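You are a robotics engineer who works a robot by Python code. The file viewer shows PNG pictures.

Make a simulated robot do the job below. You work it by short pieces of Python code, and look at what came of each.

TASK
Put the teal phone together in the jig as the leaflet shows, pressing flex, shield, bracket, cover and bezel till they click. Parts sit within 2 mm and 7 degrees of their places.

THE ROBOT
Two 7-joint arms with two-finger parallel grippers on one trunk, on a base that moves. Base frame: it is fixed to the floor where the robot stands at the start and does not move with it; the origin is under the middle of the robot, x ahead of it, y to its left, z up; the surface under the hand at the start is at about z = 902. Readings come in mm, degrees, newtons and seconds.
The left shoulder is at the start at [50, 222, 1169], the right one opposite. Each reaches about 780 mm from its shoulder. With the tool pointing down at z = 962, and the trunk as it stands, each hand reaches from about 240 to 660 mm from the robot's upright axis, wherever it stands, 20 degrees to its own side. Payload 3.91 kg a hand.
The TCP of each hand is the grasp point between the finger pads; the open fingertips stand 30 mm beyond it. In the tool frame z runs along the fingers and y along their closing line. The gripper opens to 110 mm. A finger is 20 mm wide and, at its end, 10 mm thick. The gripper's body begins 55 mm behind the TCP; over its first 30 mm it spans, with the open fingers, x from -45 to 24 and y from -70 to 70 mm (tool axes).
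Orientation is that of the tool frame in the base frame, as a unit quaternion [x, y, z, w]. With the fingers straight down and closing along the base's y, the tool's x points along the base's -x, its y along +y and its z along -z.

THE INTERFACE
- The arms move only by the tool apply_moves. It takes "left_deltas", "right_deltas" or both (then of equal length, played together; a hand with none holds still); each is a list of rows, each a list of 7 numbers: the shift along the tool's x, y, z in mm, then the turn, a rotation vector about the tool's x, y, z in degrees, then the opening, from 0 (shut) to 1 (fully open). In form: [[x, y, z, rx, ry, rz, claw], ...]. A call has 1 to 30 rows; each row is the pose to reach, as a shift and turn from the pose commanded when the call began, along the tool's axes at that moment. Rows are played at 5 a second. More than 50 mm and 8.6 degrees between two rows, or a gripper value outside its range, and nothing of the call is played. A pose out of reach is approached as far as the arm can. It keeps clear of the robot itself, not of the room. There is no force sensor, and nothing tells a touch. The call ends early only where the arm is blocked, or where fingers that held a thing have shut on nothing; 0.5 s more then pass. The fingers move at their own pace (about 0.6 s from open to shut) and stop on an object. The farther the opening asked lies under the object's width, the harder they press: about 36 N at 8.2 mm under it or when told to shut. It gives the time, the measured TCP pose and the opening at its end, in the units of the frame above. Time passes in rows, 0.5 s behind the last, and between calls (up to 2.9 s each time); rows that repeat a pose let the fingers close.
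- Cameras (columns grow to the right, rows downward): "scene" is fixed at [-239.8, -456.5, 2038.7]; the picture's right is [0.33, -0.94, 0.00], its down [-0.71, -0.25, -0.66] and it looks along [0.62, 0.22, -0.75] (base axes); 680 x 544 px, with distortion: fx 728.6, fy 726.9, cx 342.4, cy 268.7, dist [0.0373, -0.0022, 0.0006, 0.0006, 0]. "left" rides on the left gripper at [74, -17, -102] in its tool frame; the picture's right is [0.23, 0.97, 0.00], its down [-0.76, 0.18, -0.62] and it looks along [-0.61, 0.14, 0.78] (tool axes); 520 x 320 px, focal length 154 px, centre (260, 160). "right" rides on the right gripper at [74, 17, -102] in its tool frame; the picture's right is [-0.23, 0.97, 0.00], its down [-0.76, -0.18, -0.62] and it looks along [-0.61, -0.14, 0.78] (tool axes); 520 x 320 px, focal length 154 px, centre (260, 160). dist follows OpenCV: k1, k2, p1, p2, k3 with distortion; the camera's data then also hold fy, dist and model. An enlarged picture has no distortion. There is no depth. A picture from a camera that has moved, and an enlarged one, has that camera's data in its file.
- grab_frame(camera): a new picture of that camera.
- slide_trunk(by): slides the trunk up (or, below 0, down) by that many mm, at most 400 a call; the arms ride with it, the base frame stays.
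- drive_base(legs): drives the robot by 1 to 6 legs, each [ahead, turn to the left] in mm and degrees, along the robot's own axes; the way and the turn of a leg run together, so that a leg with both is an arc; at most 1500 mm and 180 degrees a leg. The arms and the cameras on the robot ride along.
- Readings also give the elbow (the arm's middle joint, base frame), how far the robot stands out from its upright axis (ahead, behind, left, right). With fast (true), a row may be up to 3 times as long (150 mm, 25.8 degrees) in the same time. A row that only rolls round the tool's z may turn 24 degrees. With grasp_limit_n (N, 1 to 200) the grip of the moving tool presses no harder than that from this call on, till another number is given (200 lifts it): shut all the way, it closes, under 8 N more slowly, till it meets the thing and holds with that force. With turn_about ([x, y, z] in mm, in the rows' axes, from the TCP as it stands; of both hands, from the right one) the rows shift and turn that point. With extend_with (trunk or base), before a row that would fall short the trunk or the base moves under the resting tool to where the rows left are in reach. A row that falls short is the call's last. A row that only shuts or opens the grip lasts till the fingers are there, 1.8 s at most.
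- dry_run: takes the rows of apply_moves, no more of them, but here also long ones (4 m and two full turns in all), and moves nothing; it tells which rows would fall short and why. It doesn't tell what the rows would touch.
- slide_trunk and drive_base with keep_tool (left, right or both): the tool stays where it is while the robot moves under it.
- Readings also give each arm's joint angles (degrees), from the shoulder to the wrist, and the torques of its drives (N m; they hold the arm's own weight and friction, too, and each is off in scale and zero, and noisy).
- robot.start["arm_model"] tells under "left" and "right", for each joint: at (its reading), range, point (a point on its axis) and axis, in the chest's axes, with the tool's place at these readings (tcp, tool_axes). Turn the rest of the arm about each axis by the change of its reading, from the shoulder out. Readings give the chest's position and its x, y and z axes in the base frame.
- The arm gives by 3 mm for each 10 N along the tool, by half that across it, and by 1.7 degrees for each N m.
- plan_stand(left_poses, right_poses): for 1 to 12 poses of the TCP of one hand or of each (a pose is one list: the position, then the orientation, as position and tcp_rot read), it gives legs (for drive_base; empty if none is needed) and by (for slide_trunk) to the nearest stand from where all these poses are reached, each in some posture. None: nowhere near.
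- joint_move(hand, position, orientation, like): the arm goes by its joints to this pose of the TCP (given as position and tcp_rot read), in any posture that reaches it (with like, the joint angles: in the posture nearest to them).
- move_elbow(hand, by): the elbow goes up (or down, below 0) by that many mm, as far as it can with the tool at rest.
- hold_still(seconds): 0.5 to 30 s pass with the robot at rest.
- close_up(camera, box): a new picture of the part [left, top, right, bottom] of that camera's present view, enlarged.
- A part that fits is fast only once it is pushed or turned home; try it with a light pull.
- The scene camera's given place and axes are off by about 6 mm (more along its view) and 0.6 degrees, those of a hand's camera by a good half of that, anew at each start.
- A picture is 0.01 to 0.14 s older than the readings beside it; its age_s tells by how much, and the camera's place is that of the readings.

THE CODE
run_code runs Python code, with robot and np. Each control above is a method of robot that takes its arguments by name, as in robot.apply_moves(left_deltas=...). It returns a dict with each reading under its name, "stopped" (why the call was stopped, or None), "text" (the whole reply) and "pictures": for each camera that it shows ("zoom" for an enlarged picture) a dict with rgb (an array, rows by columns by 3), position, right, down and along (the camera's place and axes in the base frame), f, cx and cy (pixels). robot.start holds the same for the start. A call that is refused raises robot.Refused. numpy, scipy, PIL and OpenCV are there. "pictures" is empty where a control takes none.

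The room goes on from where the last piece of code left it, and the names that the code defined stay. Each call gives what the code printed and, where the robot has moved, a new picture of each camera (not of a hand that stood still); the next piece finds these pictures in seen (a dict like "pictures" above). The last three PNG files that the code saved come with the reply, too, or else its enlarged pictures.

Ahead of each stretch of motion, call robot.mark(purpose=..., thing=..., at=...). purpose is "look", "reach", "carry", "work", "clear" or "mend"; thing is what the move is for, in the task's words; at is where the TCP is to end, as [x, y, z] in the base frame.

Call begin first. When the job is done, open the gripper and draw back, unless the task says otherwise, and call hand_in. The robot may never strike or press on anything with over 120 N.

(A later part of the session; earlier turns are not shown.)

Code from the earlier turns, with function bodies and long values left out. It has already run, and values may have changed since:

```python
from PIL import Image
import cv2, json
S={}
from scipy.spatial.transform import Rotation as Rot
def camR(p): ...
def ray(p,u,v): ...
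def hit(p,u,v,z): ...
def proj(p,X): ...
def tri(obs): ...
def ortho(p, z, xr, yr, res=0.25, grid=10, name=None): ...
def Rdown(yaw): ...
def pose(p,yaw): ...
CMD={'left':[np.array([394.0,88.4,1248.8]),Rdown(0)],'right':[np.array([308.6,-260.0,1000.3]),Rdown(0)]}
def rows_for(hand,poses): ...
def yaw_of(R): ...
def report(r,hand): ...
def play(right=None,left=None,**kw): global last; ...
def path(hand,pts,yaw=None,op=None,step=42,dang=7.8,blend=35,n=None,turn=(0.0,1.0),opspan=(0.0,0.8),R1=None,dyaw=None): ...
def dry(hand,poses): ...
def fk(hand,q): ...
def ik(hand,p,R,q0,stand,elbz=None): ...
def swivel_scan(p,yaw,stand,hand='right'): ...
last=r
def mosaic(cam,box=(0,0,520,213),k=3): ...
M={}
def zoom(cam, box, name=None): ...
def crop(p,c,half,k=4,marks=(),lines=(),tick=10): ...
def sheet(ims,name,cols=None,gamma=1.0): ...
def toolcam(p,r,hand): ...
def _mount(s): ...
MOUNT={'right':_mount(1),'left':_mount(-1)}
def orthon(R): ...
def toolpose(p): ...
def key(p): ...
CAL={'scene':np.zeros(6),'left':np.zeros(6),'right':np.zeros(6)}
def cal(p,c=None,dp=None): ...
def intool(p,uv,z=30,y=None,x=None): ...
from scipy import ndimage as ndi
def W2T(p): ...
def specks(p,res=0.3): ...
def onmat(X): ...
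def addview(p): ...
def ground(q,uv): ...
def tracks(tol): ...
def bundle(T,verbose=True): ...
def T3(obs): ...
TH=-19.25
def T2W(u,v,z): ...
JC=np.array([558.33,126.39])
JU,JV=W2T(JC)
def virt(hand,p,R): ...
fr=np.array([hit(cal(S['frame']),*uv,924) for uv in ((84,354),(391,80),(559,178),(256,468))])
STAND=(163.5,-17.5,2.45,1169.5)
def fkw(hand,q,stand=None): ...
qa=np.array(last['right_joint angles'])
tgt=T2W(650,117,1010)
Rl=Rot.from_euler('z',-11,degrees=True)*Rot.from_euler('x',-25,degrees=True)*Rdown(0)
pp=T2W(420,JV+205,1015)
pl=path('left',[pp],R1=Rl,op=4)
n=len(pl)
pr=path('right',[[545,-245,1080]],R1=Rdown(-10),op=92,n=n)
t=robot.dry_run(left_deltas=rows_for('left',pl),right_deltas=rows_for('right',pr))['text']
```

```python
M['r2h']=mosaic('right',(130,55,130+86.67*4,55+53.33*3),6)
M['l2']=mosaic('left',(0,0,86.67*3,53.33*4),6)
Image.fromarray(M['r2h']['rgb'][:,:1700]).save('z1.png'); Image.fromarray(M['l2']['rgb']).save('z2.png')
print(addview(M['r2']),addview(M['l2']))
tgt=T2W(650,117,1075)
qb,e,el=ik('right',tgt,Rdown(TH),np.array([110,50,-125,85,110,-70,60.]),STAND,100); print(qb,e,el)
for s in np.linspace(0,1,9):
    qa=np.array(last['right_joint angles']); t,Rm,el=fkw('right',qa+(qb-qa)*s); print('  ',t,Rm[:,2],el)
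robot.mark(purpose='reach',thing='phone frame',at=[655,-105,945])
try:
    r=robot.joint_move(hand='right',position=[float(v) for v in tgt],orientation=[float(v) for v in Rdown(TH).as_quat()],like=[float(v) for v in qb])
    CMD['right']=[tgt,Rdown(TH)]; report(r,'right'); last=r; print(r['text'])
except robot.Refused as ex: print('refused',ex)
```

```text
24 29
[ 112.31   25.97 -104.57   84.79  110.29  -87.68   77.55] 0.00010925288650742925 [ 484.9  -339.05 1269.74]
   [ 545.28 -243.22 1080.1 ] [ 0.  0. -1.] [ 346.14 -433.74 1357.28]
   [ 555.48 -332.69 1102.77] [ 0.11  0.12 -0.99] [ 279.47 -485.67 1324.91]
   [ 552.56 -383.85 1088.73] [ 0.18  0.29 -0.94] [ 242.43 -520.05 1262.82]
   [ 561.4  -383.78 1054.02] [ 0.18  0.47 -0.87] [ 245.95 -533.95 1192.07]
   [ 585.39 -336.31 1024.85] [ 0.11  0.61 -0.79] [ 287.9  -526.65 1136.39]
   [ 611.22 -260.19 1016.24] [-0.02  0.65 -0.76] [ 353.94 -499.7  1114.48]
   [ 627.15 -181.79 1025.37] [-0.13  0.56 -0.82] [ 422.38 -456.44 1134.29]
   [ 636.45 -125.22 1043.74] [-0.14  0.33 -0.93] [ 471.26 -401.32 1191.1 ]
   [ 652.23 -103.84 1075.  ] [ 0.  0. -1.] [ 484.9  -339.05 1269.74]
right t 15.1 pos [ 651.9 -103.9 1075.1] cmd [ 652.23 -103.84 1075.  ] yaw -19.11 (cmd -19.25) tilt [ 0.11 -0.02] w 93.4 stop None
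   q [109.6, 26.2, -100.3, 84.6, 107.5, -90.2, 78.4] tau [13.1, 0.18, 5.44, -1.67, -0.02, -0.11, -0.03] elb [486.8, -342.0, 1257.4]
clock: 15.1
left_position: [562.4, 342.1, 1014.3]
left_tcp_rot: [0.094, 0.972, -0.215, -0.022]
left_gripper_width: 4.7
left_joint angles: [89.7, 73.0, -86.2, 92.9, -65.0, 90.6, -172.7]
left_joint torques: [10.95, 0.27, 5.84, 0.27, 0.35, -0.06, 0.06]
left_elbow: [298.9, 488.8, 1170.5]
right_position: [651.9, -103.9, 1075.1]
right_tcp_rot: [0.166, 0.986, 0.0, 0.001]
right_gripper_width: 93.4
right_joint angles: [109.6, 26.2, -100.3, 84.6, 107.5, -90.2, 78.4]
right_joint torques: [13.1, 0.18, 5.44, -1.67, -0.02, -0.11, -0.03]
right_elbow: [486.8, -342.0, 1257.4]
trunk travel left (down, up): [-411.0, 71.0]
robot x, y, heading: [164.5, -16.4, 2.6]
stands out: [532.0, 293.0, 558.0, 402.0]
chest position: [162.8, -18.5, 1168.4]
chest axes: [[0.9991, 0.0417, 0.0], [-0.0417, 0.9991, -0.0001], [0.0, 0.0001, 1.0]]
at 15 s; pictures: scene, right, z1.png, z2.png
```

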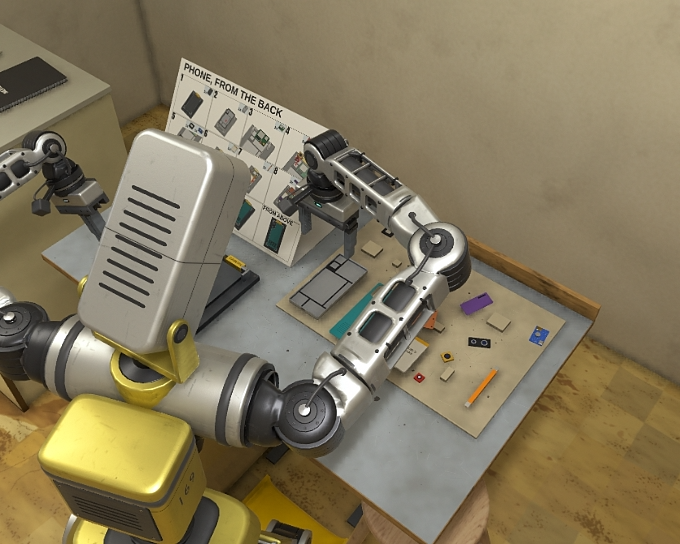

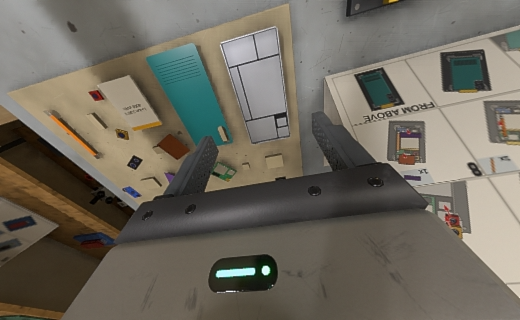

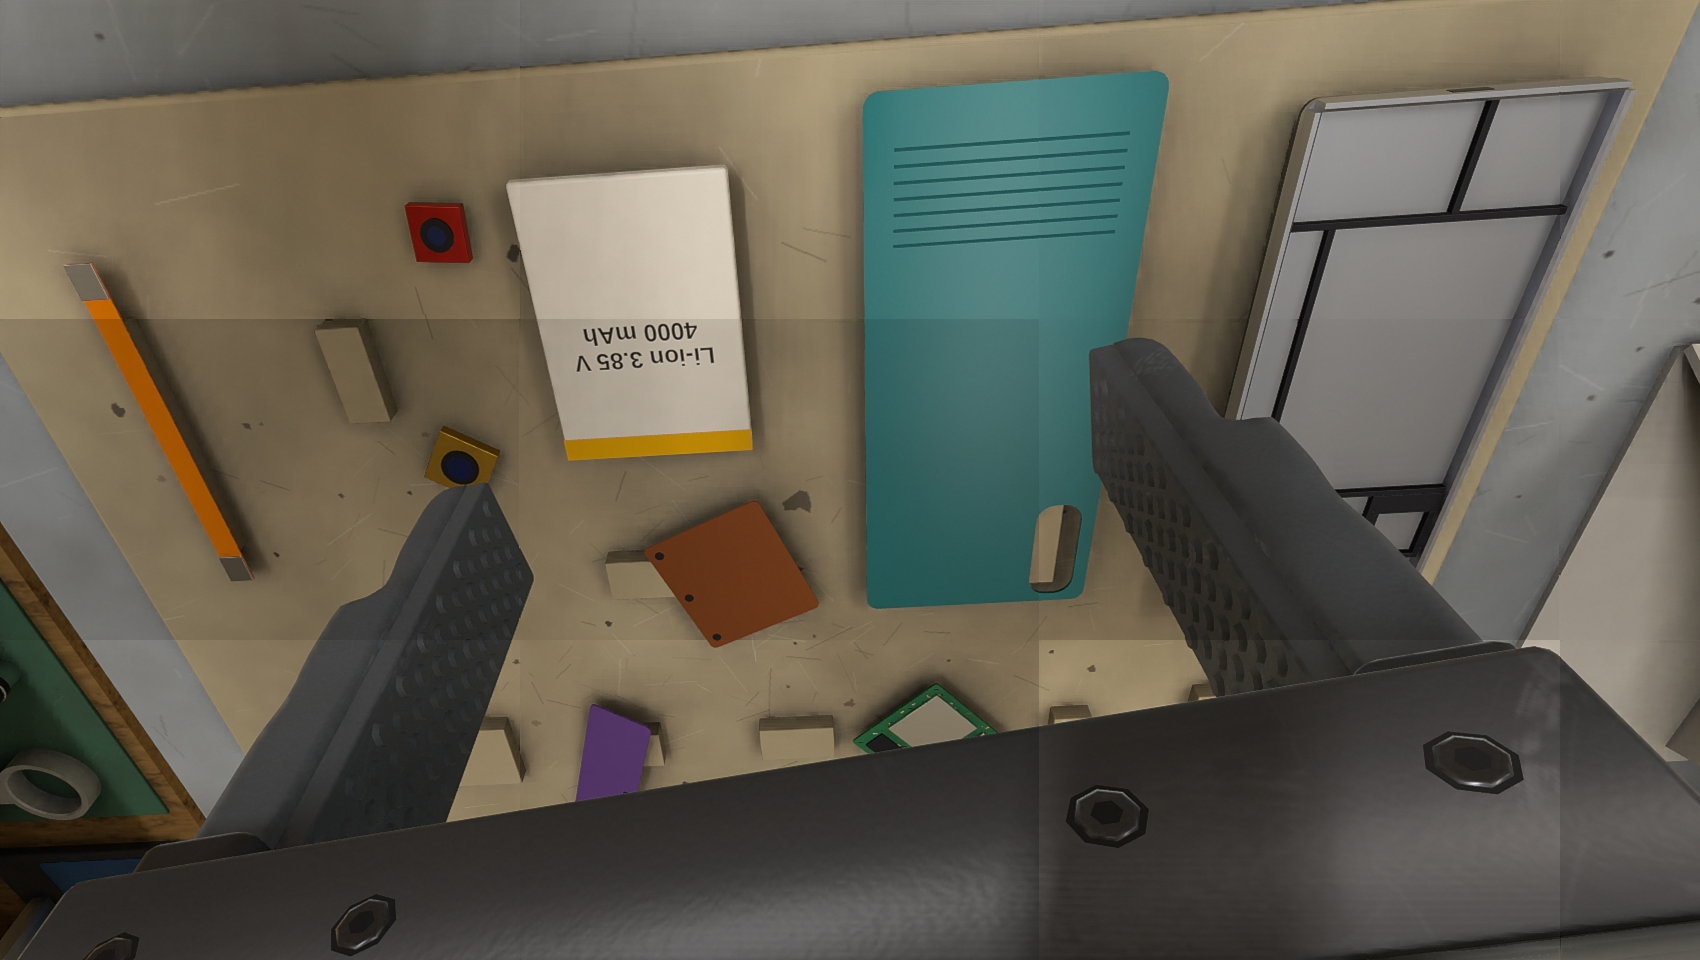

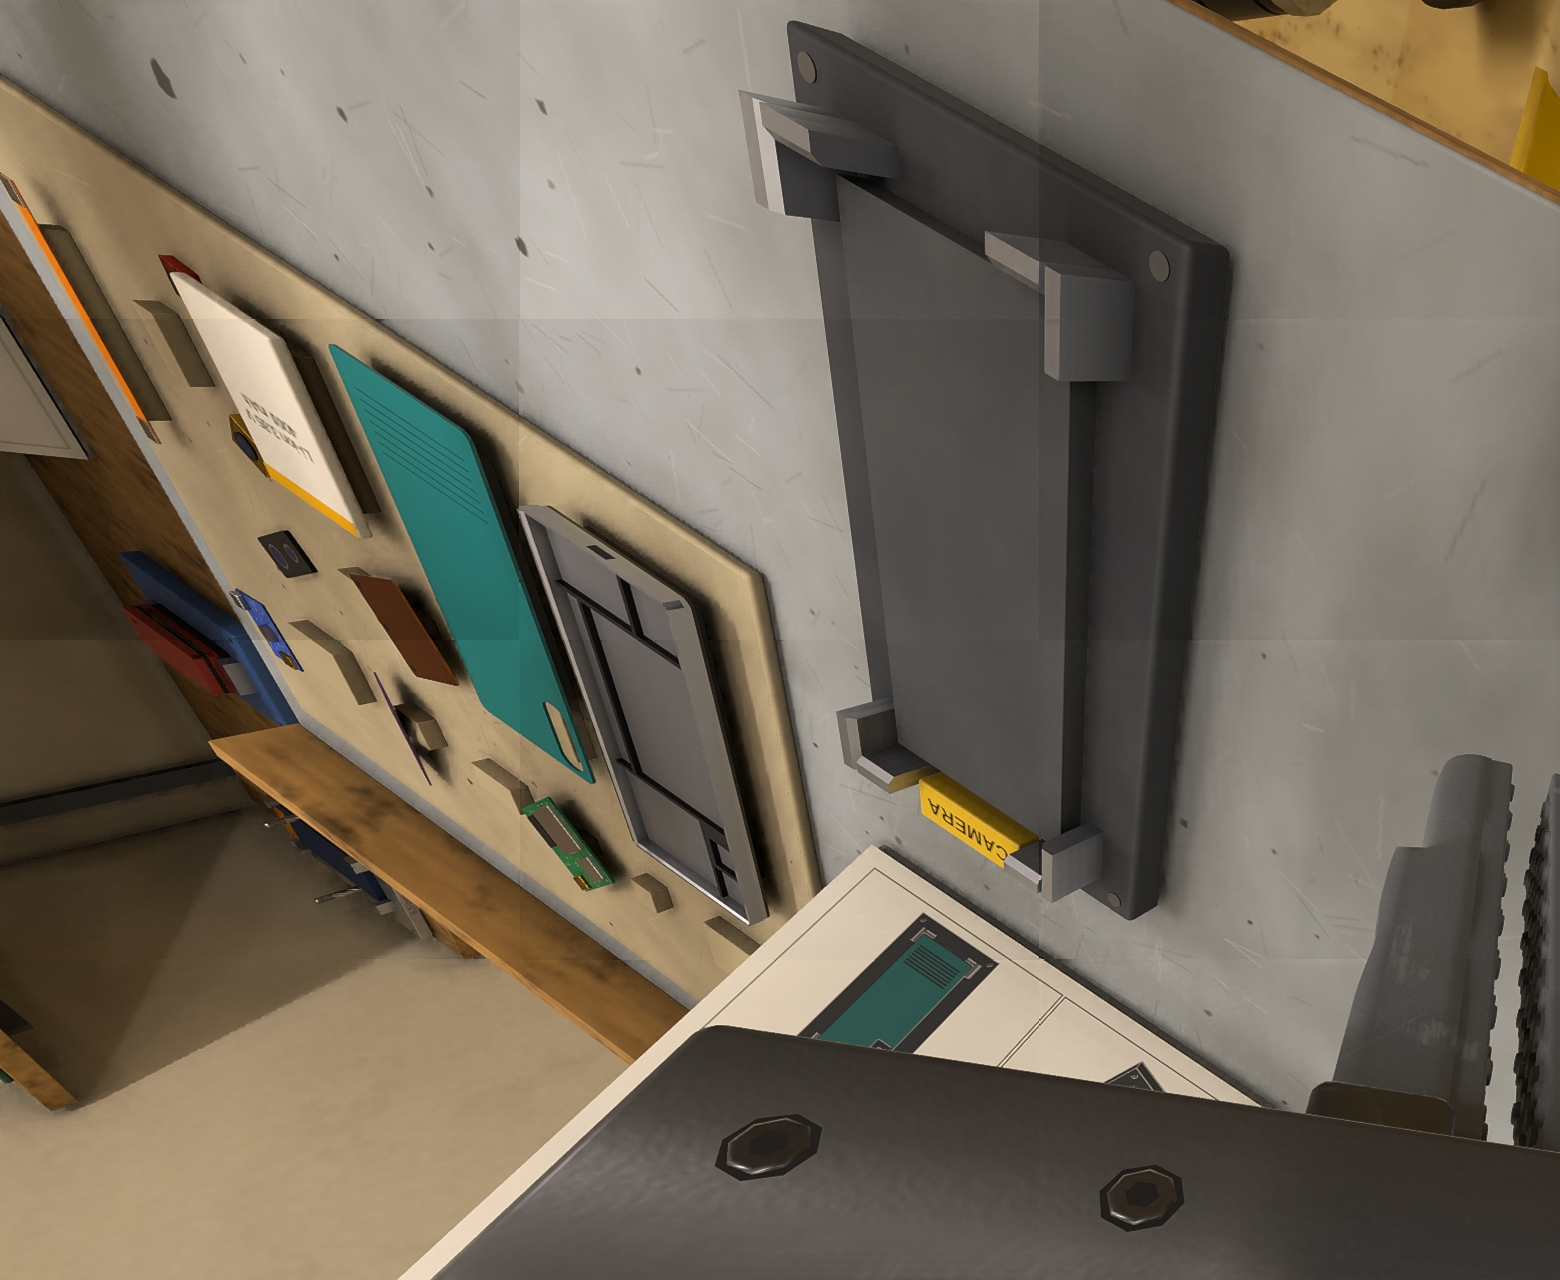

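```python
M['r3']=mosaic('right',(0,0,86.67*6-0.1,53.33*4),6)
Image.fromarray(M['r3']['rgb'][:1200,200:2000]).save('z1.png')
S['f']=zoom('scene',[400,355,513,445]); S['g']=zoom('scene',[370,420,483,510])
print(addview(M['r3']),addview(S['f']),addview(S['g']))
for tol in (2.5,1.0): st=bundle(tracks(tol))
def orthoT(p,z,ur,vr,res=0.1,grid=10,org=None,th=None,raw=False):
    """top view in a frame (org, th); image up = +u, left = +v"""
    th=TH if th is None else th; org=np.zeros(2) if org is None else np.asarray(org)[:2]
    c,s=np.cos(np.radians(th)),np.sin(np.radians(th)); Rz=np.array([[c,-s,0],[s,c,0],[0,0,1]])
    q=dict(p if raw else cal(p)); q['position']=Rz.T@(q['position']-np.r_[org,0])
    for k in ('right','down','along'): q[k]=Rz.T@q[k]
    return ortho(q,z,ur,vr,res,grid)
sheet([orthoT(p,920,(565,745),(70,165),0.15) for p in (M['r3'],S['frame'],M['l2'])],'o1.png')
```

```text
22 8 4
tracks 70 obs 247 median err 0.034 90% 0.117 finger 0.69
{'scene': array([-2.54,  8.59, -0.03, -0.02, -0.5 ,  0.08]), 'left': array([ 0.11,  6.06,  3.01, -0.05, -0.03, -0.17]), 'right': array([-3.22, -1.35,  0.89,  0.13,  0.02,  0.28])} {'table': 901.18, 'mat': 907.17, 'hw': 9.7, 'gap': 0.52}
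right [ 588.2  -63.7 1177.7] [-0.31  0.47 -0.97  0.07  0.06 -0.08] 9
left [ 320.4   70.6 1349.9] [-0.21  0.04  0.04 -0.07  0.04 -0.03] 48
left [ 518.7  217.3 1180.3] [ 0.2  -1.05  0.52 -0.03 -0.01 -0.03] 41
right [ 475.6 -216.4 1181. ] [ 0.37  0.19  0.68 -0.07 -0.06  0.04] 24
left [ 495.3  383.5 1114. ] [ 0.03 -0.22 -0.17  0.    0.06  0.08] 28
right [ 408.7 -251.8 1103.1] [-0.29 -0.28 -0.69 -0.   -0.01  0.05] 26
left [ 365.4  220.  1180. ] [ 0.22  0.63  0.66  0.02 -0.06  0.04] 15
tracks 71 obs 260 median err 0.033 90% 0.114 finger 0.69
{'scene': array([-2.45,  8.66,  0.03, -0.02, -0.5 ,  0.08]), 'left': array([ 0.1 ,  6.07,  3.04, -0.05, -0.03, -0.17]), 'right': array([-3.26, -1.36,  0.91,  0.12,  0.03,  0.28])} {'table': 901.17, 'mat': 907.17, 'hw': 9.7, 'gap': 0.51}
right [ 588.2  -63.7 1177.7] [-0.26  0.42 -1.01  0.09  0.07 -0.09] 21
left [ 320.4   70.6 1349.9] [-0.22  0.05  0.04 -0.07  0.04 -0.03] 48
left [ 518.7  217.3 1180.3] [ 0.19 -1.05  0.52 -0.03 -0.01 -0.02] 41
right [ 475.6 -216.4 1181. ] [ 0.36  0.2   0.7  -0.08 -0.07  0.04] 24
left [ 495.3  383.5 1114. ] [ 0.02 -0.23 -0.17  0.    0.06  0.08] 28
right [ 408.7 -251.8 1103.1] [-0.29 -0.27 -0.67 -0.   -0.01  0.05] 26
left [ 365.4  220.  1180. ] [ 0.22  0.64  0.66  0.02 -0.06  0.04] 15
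at 15 s; pictures: z1.png, o1.png
```

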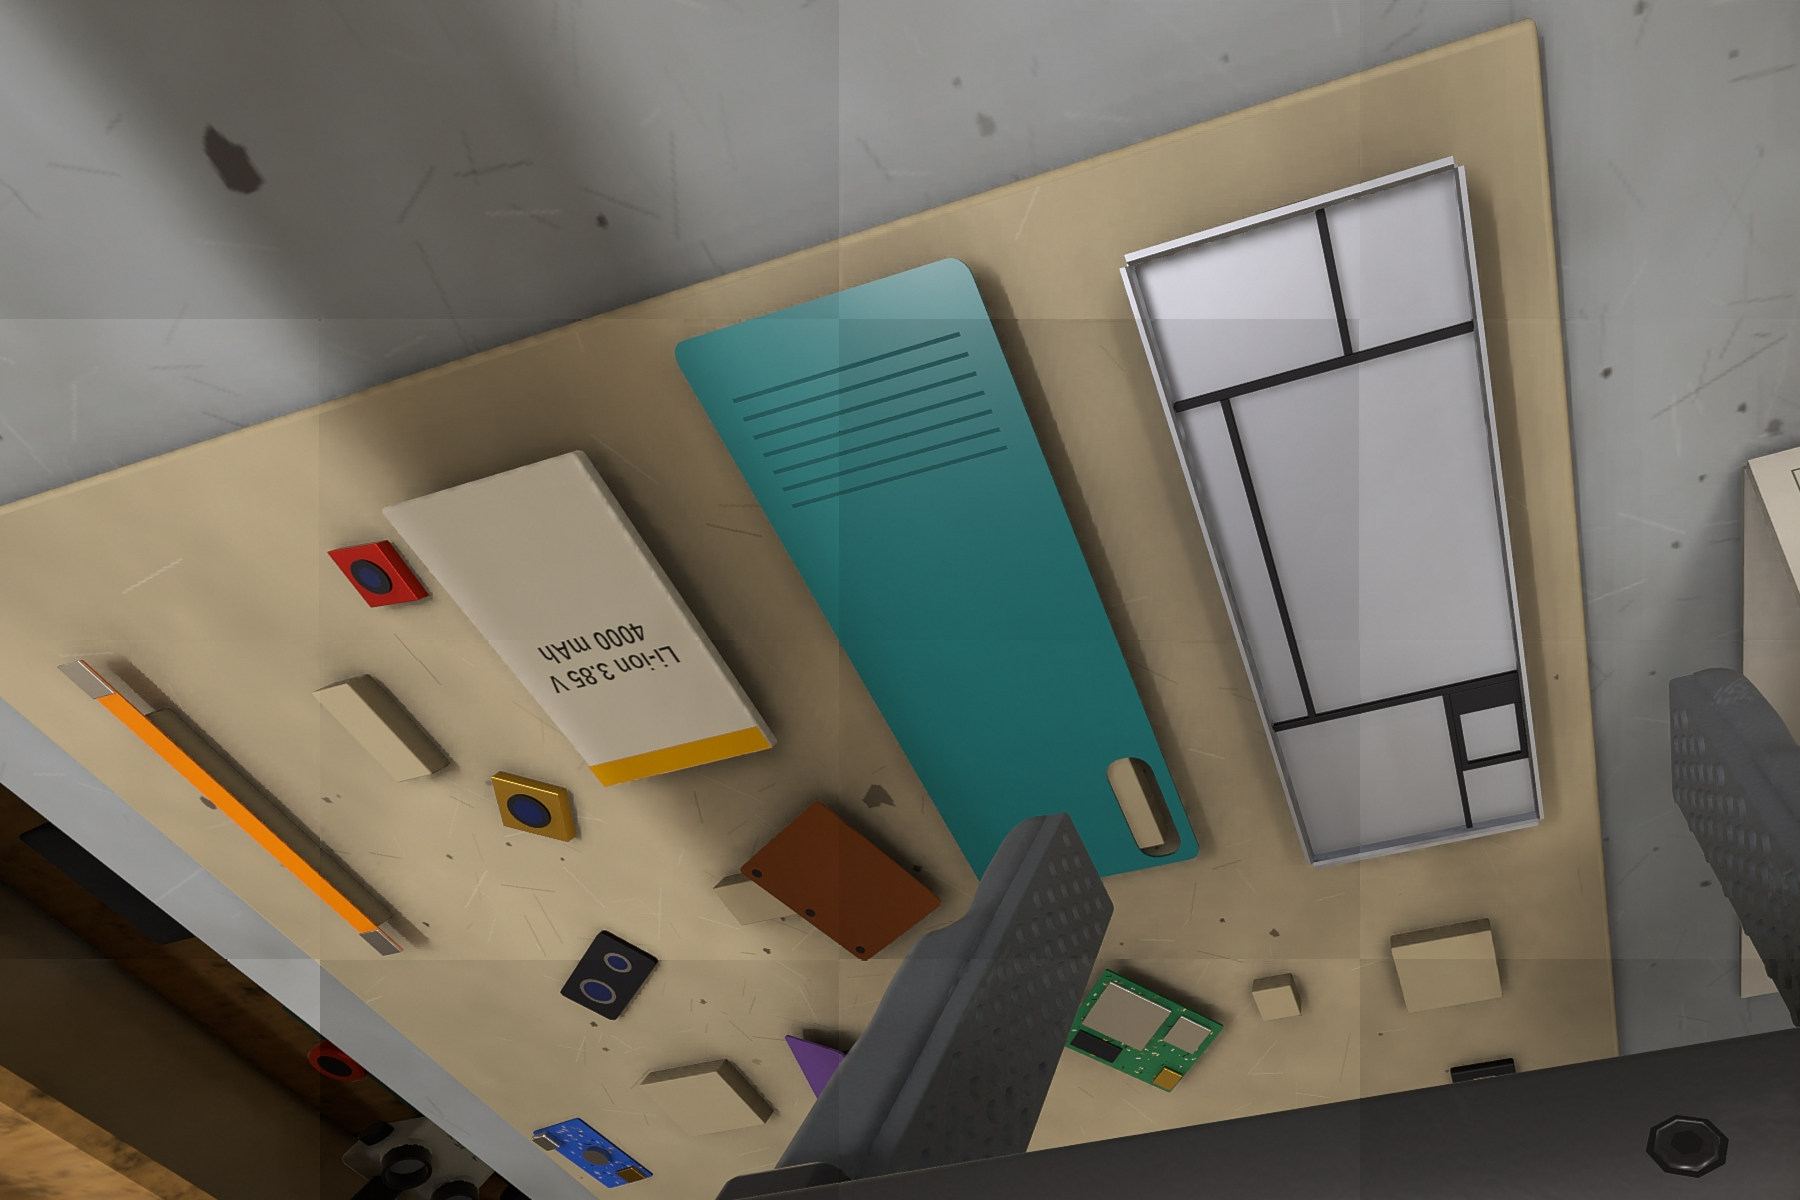

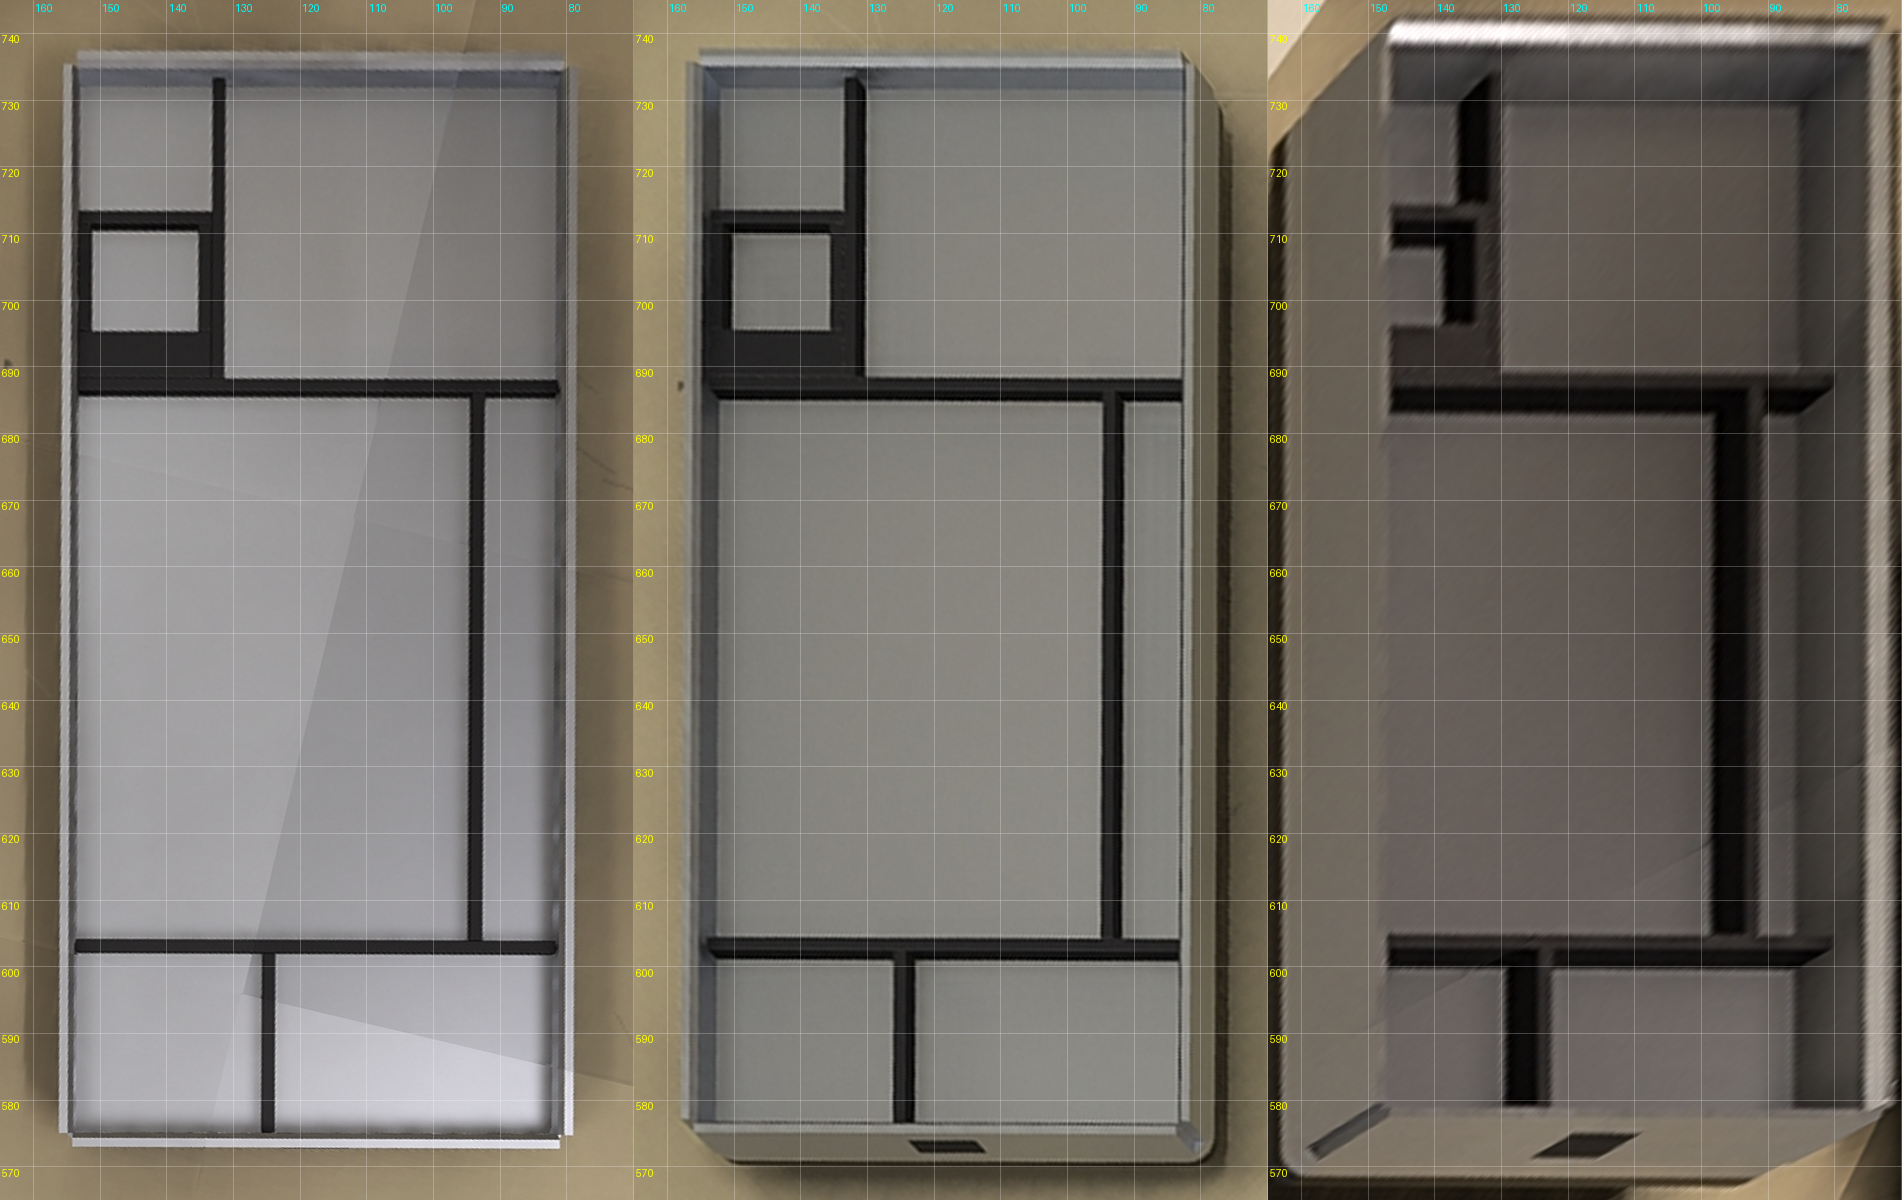

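```python
def loc2w(org,th,P):
    P=np.asarray(P,float); c,s=np.cos(np.radians(th)),np.sin(np.radians(th))
    return np.stack([org[0]+P[...,0]*c-P[...,1]*s,org[1]+P[...,0]*s+P[...,1]*c,P[...,2]],-1)
def w2loc(org,th,P):
    P=np.asarray(P,float); c,s=np.cos(np.radians(th)),np.sin(np.radians(th)); x=P[...,0]-org[0]; y=P[...,1]-org[1]
    return np.stack([x*c+y*s,-x*s+y*c,P[...,2]],-1)
from scipy.signal import find_peaks
def edges1(p,org,th,z,axis,rng,across,thr=8,res=0.04):
    q=cal(p); a=np.arange(rng[0],rng[1],res); b=np.linspace(across[0],across[1],40); A,B=np.meshgrid(a,b)
    P=np.stack([A,B,A*0+z] if axis==0 else [B,A,A*0+z],-1); uv=proj(q,loc2w(org,th,P)).astype(np.float32)
    im=cv2.remap(np.ascontiguousarray(p['rgb']),uv[...,0],uv[...,1],cv2.INTER_CUBIC).astype(float).mean(0)
    g=ndi.gaussian_filter1d(im,2,axis=0,order=1)/res; m=np.linalg.norm(g,axis=1)/1.73; pk,_=find_peaks(m,height=thr,prominence=thr*0.8)
    o=w2loc(org,th,q['position'])
    return ' '.join('%.2f(%+d)'%(a[i],np.sign(g[i].sum())*m[i]) for i in pk)+'  | d/dz %.2f..%.2f'%((o[axis]-rng[0])/(o[2]-z),(o[axis]-rng[1])/(o[2]-z))
FO=T2W(654.5,117.7,0); FT=-19.55
for nm,ax,rng,ac in (('v top',1,(-45,45),(62,74)),('v red',1,(-45,45),(44,53)),('v mid',1,(-45,45),(-20,10)),('v bot',1,(-45,45),(-72,-58)),('u left',0,(-90,90),(23,29)),('u right',0,(-90,90),(-18,-6))):
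    print(nm)
    for n,p in (('r3',M['r3']),('sc',S['frame']),('l2',M['l2']),('r2',M['r2h'])): print('  ',n,edges1(p,FO,FT,920,ax,rng,ac,12))
print('leaflet corner',T3([(M['r3'],(1946,462)),(M['l2'],(875,846))]),W2T(T3([(M['r3'],(1946,462)),(M['l2'],(875,846))])[0]))
```

```text
v top
   r3 -38.88(+60) -37.60(-121) -37.04(+15) -36.52(-15) -35.72(+85) 13.44(+36) 13.92(-252) 14.52(+18) 15.28(-20) 15.88(+266) 16.36(-31) 35.24(+13) 35.76(-131) 36.96(+245) 37.44(-24) 37.84(+21) 38.28(-175) 43.56(+13)  | d/dz 0.23..-0.12
   sc -42.04(-64) -40.60(-55) -40.00(+123) -39.44(-22) -36.84(-21) -36.24(+114) -35.52(+18) -35.04(-176) -34.52(+170) -33.96(-33) 12.28(+32) 12.92(-214) 13.56(+37) 14.40(+42) 15.56(-40) 16.20(+219) 16.80(-40) 34.16(+14) 34.76(-96) 35.40(+17) 36.92(-21) 37.48(+94) 38.12(-33) 38.80(+84) 39.44(-30) 40.04(+53)  | d/dz -0.52..-0.60
   l2 -44.88(+18) -42.60(-70) -31.84(+28) 11.44(+13) 12.60(-61) 14.48(-31) 19.40(+76) 43.96(+15) 44.80(-39)  | d/dz 2.41..1.93
   r2 37.92(+15) 39.44(+17) 40.68(+32)  | d/dz -0.47..-0.81
v red
   r3 -38.92(+99) -38.08(+12) -37.60(-129) -37.08(+12) -35.72(+72) 13.44(+37) 13.88(-275) 14.48(+20) 15.68(-35) 16.12(+36) 17.32(-22) 17.88(+290) 18.36(-34) 33.32(+36) 33.80(-287) 34.36(+26) 35.52(-22) 36.00(+103) 36.44(-33) 36.92(+276) 37.40(-29) 37.84(+31) 38.24(-222) 43.48(+18)  | d/dz 0.23..-0.12
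   sc -42.00(-84) -40.04(+111) -39.48(-21) -36.84(-29) -36.28(+142) -35.52(+32) -35.04(-205) -34.56(+196) -34.04(-41) 12.36(+45) 12.92(-252) 13.48(+56) 13.88(-19) 14.40(+53) 17.64(-51) 18.20(+245) 18.76(-53) 32.24(+32) 32.88(-199) 33.48(+34) 34.40(+28) 36.24(+21) 36.84(-43) 37.44(+177) 38.12(-51) 38.76(+91) 39.40(-24)  | d/dz -0.52..-0.60
   l2 -44.88(+15) -42.68(-73) -31.76(+19) 11.48(+13) 12.60(-58) 16.52(-38) 21.36(+81) 29.60(+14) 44.04(+13) 44.84(-60)  | d/dz 2.41..1.93
   r2 18.24(+32) 32.04(+25) 32.60(-170) 33.32(+14) 34.32(+43) 37.28(-18) 37.88(+154) 38.56(-15) 39.40(+55) 40.68(+43)  | d/dz -0.47..-0.81
v mid
   r3 -38.96(+165) -38.52(-18) -38.08(+22) -37.64(-184) -37.12(+19) -36.68(-33) -35.76(+71) -34.20(+19) -25.68(+46) -25.24(-299) -24.68(+19) -23.52(-47) -22.96(+234) -21.68(+13) 35.24(+13) 35.68(-190) 36.44(-17) 36.92(+279) 37.32(-34) 37.80(+31) 38.24(-278) 43.44(+54)  | d/dz 0.23..-0.12
   sc -42.04(-89) -41.48(+16) -40.08(+132) -39.52(-26) -36.84(-27) -36.28(+144) -35.84(-15) -35.52(+36) -35.08(-225) -34.56(+210) -34.08(-41) -27.16(-12) -26.64(+41) -26.04(-248) -25.48(+46) -24.64(+55) -23.40(-55) -22.84(+275) -22.28(-51) 34.12(+15) 34.72(-91) 35.32(+18) 36.88(-13) 37.44(+67) 38.12(-30) 38.76(+103) 39.36(-22)  | d/dz -0.52..-0.60
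   l2 -43.76(+14) -42.68(-93) -31.80(+20) -27.68(+12) -26.60(-47) -24.48(-24) -19.28(+71) 44.04(+17) 44.80(-76)  | d/dz 2.41..1.93
   r2 -40.56(-38) -40.00(+84) -39.52(-13) -36.44(+143) -36.00(-19) -35.16(-147) -34.72(+144) -34.28(-20) -26.52(+17) -26.04(-187) -25.40(+13) -24.76(+44) -23.52(-17) -22.92(+210) -22.44(-29) 34.32(-64) 37.88(+75) 39.40(+39) 40.60(+38)  | d/dz -0.47..-0.81
v bot
   r3 -39.00(+302) -38.60(-39) -38.08(+30) -37.68(-348) -37.28(+29) -36.72(+65) -35.80(-73) -34.48(+50) 5.40(+49) 5.76(-435) 6.24(+28) 7.40(-42) 7.80(+348) 8.20(-19) 9.00(+28) 36.00(-180) 36.84(+327) 37.20(-31) 37.80(+42) 38.16(-340) 43.36(+53)  | d/dz 0.23..-0.12
   sc -42.08(-100) -41.52(+21) -40.12(+168) -39.60(-38) -36.84(-26) -36.32(+142) -35.88(-28) -35.52(+44) -35.08(-233) -34.64(+221) -34.16(-50) 3.76(-12) 4.28(+35) 4.88(-245) 5.44(+48) 5.84(-16) 6.28(+59) 6.80(-13) 7.60(-49) 8.16(+264) 8.68(-52) 34.16(+14) 34.68(-83) 35.24(+21) 36.88(-13) 37.40(+68) 38.12(-27) 38.72(+108) 39.28(-24)  | d/dz -0.52..-0.60
   l2 -42.52(-109) -41.36(+18) -31.76(+51) 4.56(-77) 5.48(+13) 6.56(-38) 11.48(+95) 12.52(-19) 29.40(+13) 44.08(+21) 44.80(-94)  | d/dz 2.41..1.93
   r2 -41.20(-72) -40.60(-17) -40.04(+163) -39.64(-25) -36.48(+199) -36.08(-28) -35.60(+21) -35.20(-229) -34.80(+226) -34.40(-28) 3.52(-16) 4.28(+25) 4.72(-268) 5.28(+24) 6.24(+81) 6.64(-16) 7.60(-23) 8.12(+296) 8.56(-40) 32.32(-17) 34.32(-68) 37.88(+135) 39.36(+29) 40.64(-21)  | d/dz -0.47..-0.81
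u left
   r3 -81.92(-29) -81.60(+347) -81.28(-23) -80.56(+44) -80.28(-448) -79.92(+22) -79.40(+101) -78.24(+39) -53.00(+30) -52.56(-427) -52.16(+70) -50.84(-27) -50.40(+373) -50.08(-47) -49.32(+17) 30.40(+44) 30.88(-303) 31.84(+71) 32.28(-16) 33.52(-28) 33.92(+36) 40.16(-25) 40.76(+294) 41.28(-29) 55.20(+49) 55.76(-256) 56.88(+70) 57.36(-16) 58.16(-24) 58.76(+257) 59.36(-25) 77.40(-51) 80.16(+90) 81.52(+22) 82.76(-92)  | d/dz 0.06..-0.65
   sc -86.68(-16) -84.32(-97) -83.68(+178) -83.12(-38) -80.00(-19) -79.44(+102) -78.72(+17) -78.24(-143) -77.72(+130) -77.24(-24) -54.04(+49) -53.48(-286) -52.92(+61) -52.56(-21) -52.08(+78) -51.60(-33) -51.16(+12) -50.72(-49) -50.16(+254) -49.60(-51) 29.72(+40) 30.36(-223) 31.00(+42) 31.44(-12) 31.92(+67) 32.48(-26) 33.84(+26) 34.40(-27) 40.32(-50) 40.92(+242) 41.48(-57) 54.68(+38) 55.36(-209) 56.04(+36) 56.96(+59) 57.56(-19) 58.24(-35) 58.88(+191) 59.60(-34) 77.16(-46) 77.80(+12) 79.84(-29) 80.48(+158) 81.12(-21) 81.96(-71) 83.16(+42)  | d/dz -0.57..-0.74
   l2 -89.84(-27) -87.56(+38) -86.88(-22) -86.08(+133) -85.20(-15) -77.12(-20) -55.76(+16) -54.84(-102) -51.76(+44) -50.72(-21) -49.72(+86) 27.20(+12) 28.44(-77) 32.44(+37) 41.60(+58) 53.16(-73) 57.44(+30) 59.68(+54) 74.64(-25) 82.44(-18) 84.08(+162) 87.00(-138) 88.40(+31)  | d/dz -1.20..-2.15
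   r2 -82.32(-30) -82.04(+23) -80.72(+141) -80.36(-19) -79.80(+21) -79.40(-278) -78.80(+165) -78.44(-17) -77.56(+13) -53.24(+20) -52.84(-268) -52.08(+65) -51.76(-34) -50.76(-14) -50.24(+252) -49.80(-43) -22.92(-12) 30.04(+26) 30.64(-175) 32.00(+62) 32.52(-22) 33.96(+17) 34.44(-20) 40.20(-12) 40.92(+152) 41.56(-15)  | d/dz -0.15..-0.84
u right
   r3 -81.88(-33) -81.56(+406) -81.24(-27) -80.56(+58) -80.24(-532) -79.88(+25) -79.36(+107) -78.40(+53) -52.92(+32) -52.52(-441) -52.16(+68) -50.80(-25) -50.36(+360) -50.04(-43) -49.32(+20) 30.44(+42) 30.92(-262) 31.88(+68) 32.28(-23) 33.20(-24) 33.76(+266) 34.28(-28) 77.44(-63) 80.16(+104) 82.84(-67)  | d/dz 0.06..-0.65
   sc -87.36(-19) -84.24(-71) -83.64(+196) -83.08(-43) -79.96(-14) -79.40(+92) -78.68(+19) -78.20(-157) -77.68(+153) -77.20(-31) -54.00(+50) -53.44(-290) -52.88(+59) -52.52(-17) -52.04(+72) -51.52(-28) -50.68(-50) -50.12(+265) -49.56(-53) 29.80(+46) 30.44(-247) 31.04(+47) 31.48(-14) 31.96(+67) 32.52(-26) 33.32(-50) 33.92(+251) 34.52(-50) 77.20(-41) 79.88(-25) 80.52(+140) 81.16(-21) 82.00(-59)  | d/dz -0.57..-0.74
   l2 -88.16(+20) -87.36(-109) -86.04(+114) -85.12(-15) -80.24(-16) -79.36(+30) -77.04(-16) -55.72(+22) -54.76(-110) -51.68(+42) -50.68(-21) -49.72(+83) 28.48(-66) 32.48(+28) 34.56(+50) 74.64(-13) 82.56(-13) 84.12(+109) 87.00(-117) 88.32(+59)  | d/dz -1.20..-2.15
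   r2 -82.04(+63) -80.68(+150) -80.32(-22) -79.80(+18) -79.36(-285) -78.76(+184) -78.40(-19) -77.56(+14) -53.24(+22) -52.80(-284) -52.08(+64) -51.72(-29) -50.72(-18) -50.20(+287) -49.76(-42)  | d/dz -0.15..-0.84
leaflet corner (array([686.75,  -6.66, 905.39]), [0.34, 0.34]) [650.55 220.13]
at 15 s; pictures: none, as the robot has not moved
```

```python
FC=loc2w(FO,FT,[-0.47,-0.13,943.5]); print(FC)
def hold(poses,op,n=1):
    p,R,_=poses[-1]; return poses+[(p,R,op/110.0)]*n
robot.mark(purpose='reach',thing='phone frame',at=FC.tolist())
pr=path('right',[FC],R1=Rdown(-19.5),step=30)
pr=hold(hold(pr,92),0,2)
play(right=pr,grasp_limit_n=25)
def lookR(box=(173.3,40,346.7,146.7),k=3):
    p=mosaic('right',box,k); q=cal(p); print('cam tool',q['tp'],yaw_of(Rot.from_matrix(q['Rt'])),np.degrees(q['Rt'][:2,2])); return p
M['r4']=lookR((86.7,0,433.3,213),3); Image.fromarray(M['r4']['rgb']).save('z1.png')
a=zoom('left',[60,70,190,160],'z2.png')
```

```text
[ 656.22 -104.63  943.5 ]
right t 18.1 pos [ 656.2 -104.4  942.8] cmd [ 656.22 -104.63  943.5 ] yaw -19.70 (cmd -19.50) tilt [0. 0.] w 75.3 stop None
   q [96.9, 25.9, -106.7, 86.0, 97.3, -76.8, 80.3] tau [12.96, -0.19, 5.71, -0.67, 0.01, 0.01, 0.0] elb [501.5, -338.3, 1197.6]
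cam tool [ 658.06 -105.04  942.28] -19.61510268122018 [-0.04  0.11]
at 18 s; pictures: scene, right, z1.png, z2.png
```

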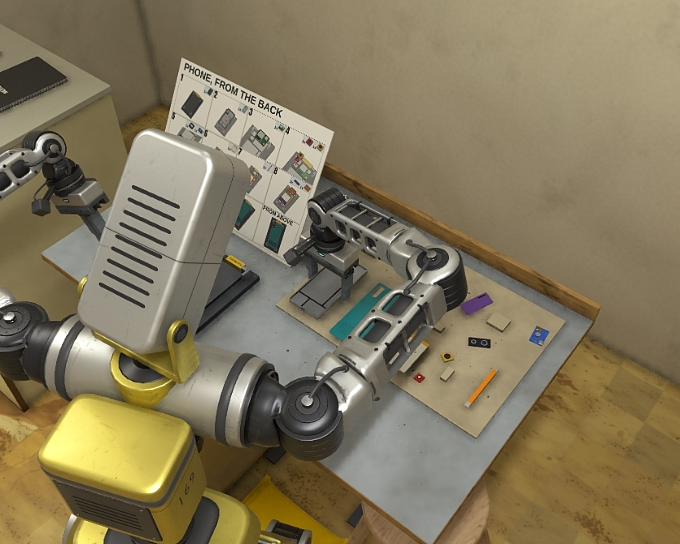

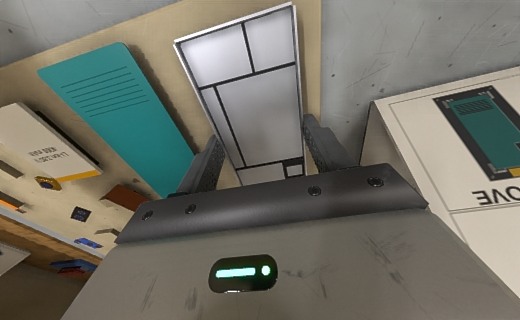

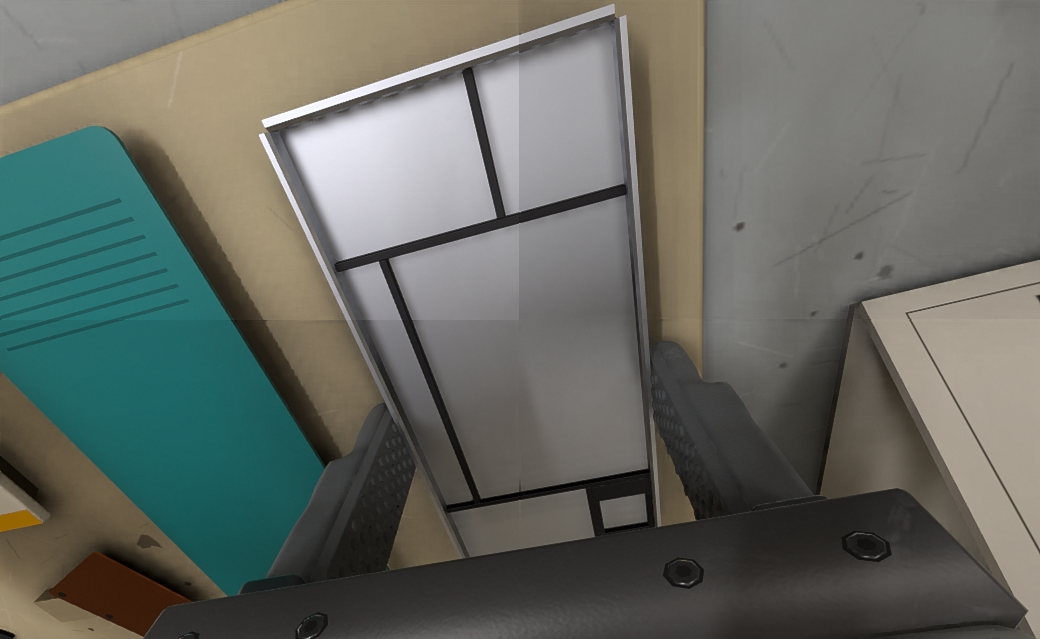

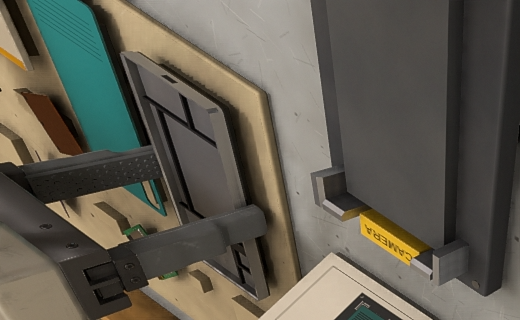

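```python
tg=np.r_[JC,973.0]
pr=path('right',[FC+[0,0,45],T2W(530,150,995),np.r_[JC,995.0],tg],R1=Rdown(TH),blend=40)
dry('right',pr)
robot.mark(purpose='carry',thing='phone frame',at=[*map(float,JC),952.5])
play(right=pr)
M['r5']=lookR((86.7,0,433.3,213),3); Image.fromarray(M['r5']['rgb']).save('z1.png')
def lookL(): return mosaic('left',(110,5,196.67,165),6)
M['l5']=lookL(); Image.fromarray(M['l5']['rgb']).save('z2.png')
```

```text
every row is in reach
right t 20.8 pos [557.6 125.  972.8] cmd [558.33 126.39 973.  ] yaw -19.23 (cmd -19.25) tilt [ 0.21 -0.15] w 75.3 stop None
   q [99.5, -10.4, -102.5, 72.9, 103.2, -79.4, 102.6] tau [11.94, 1.55, 5.4, -0.98, -0.07, 0.1, 0.04] elb [505.6, -154.8, 1211.5]
cam tool [559.25 124.88 973.28] -19.17662759160187 [0.17 0.02]
at 21 s; pictures: scene, right, z1.png, z2.png
```

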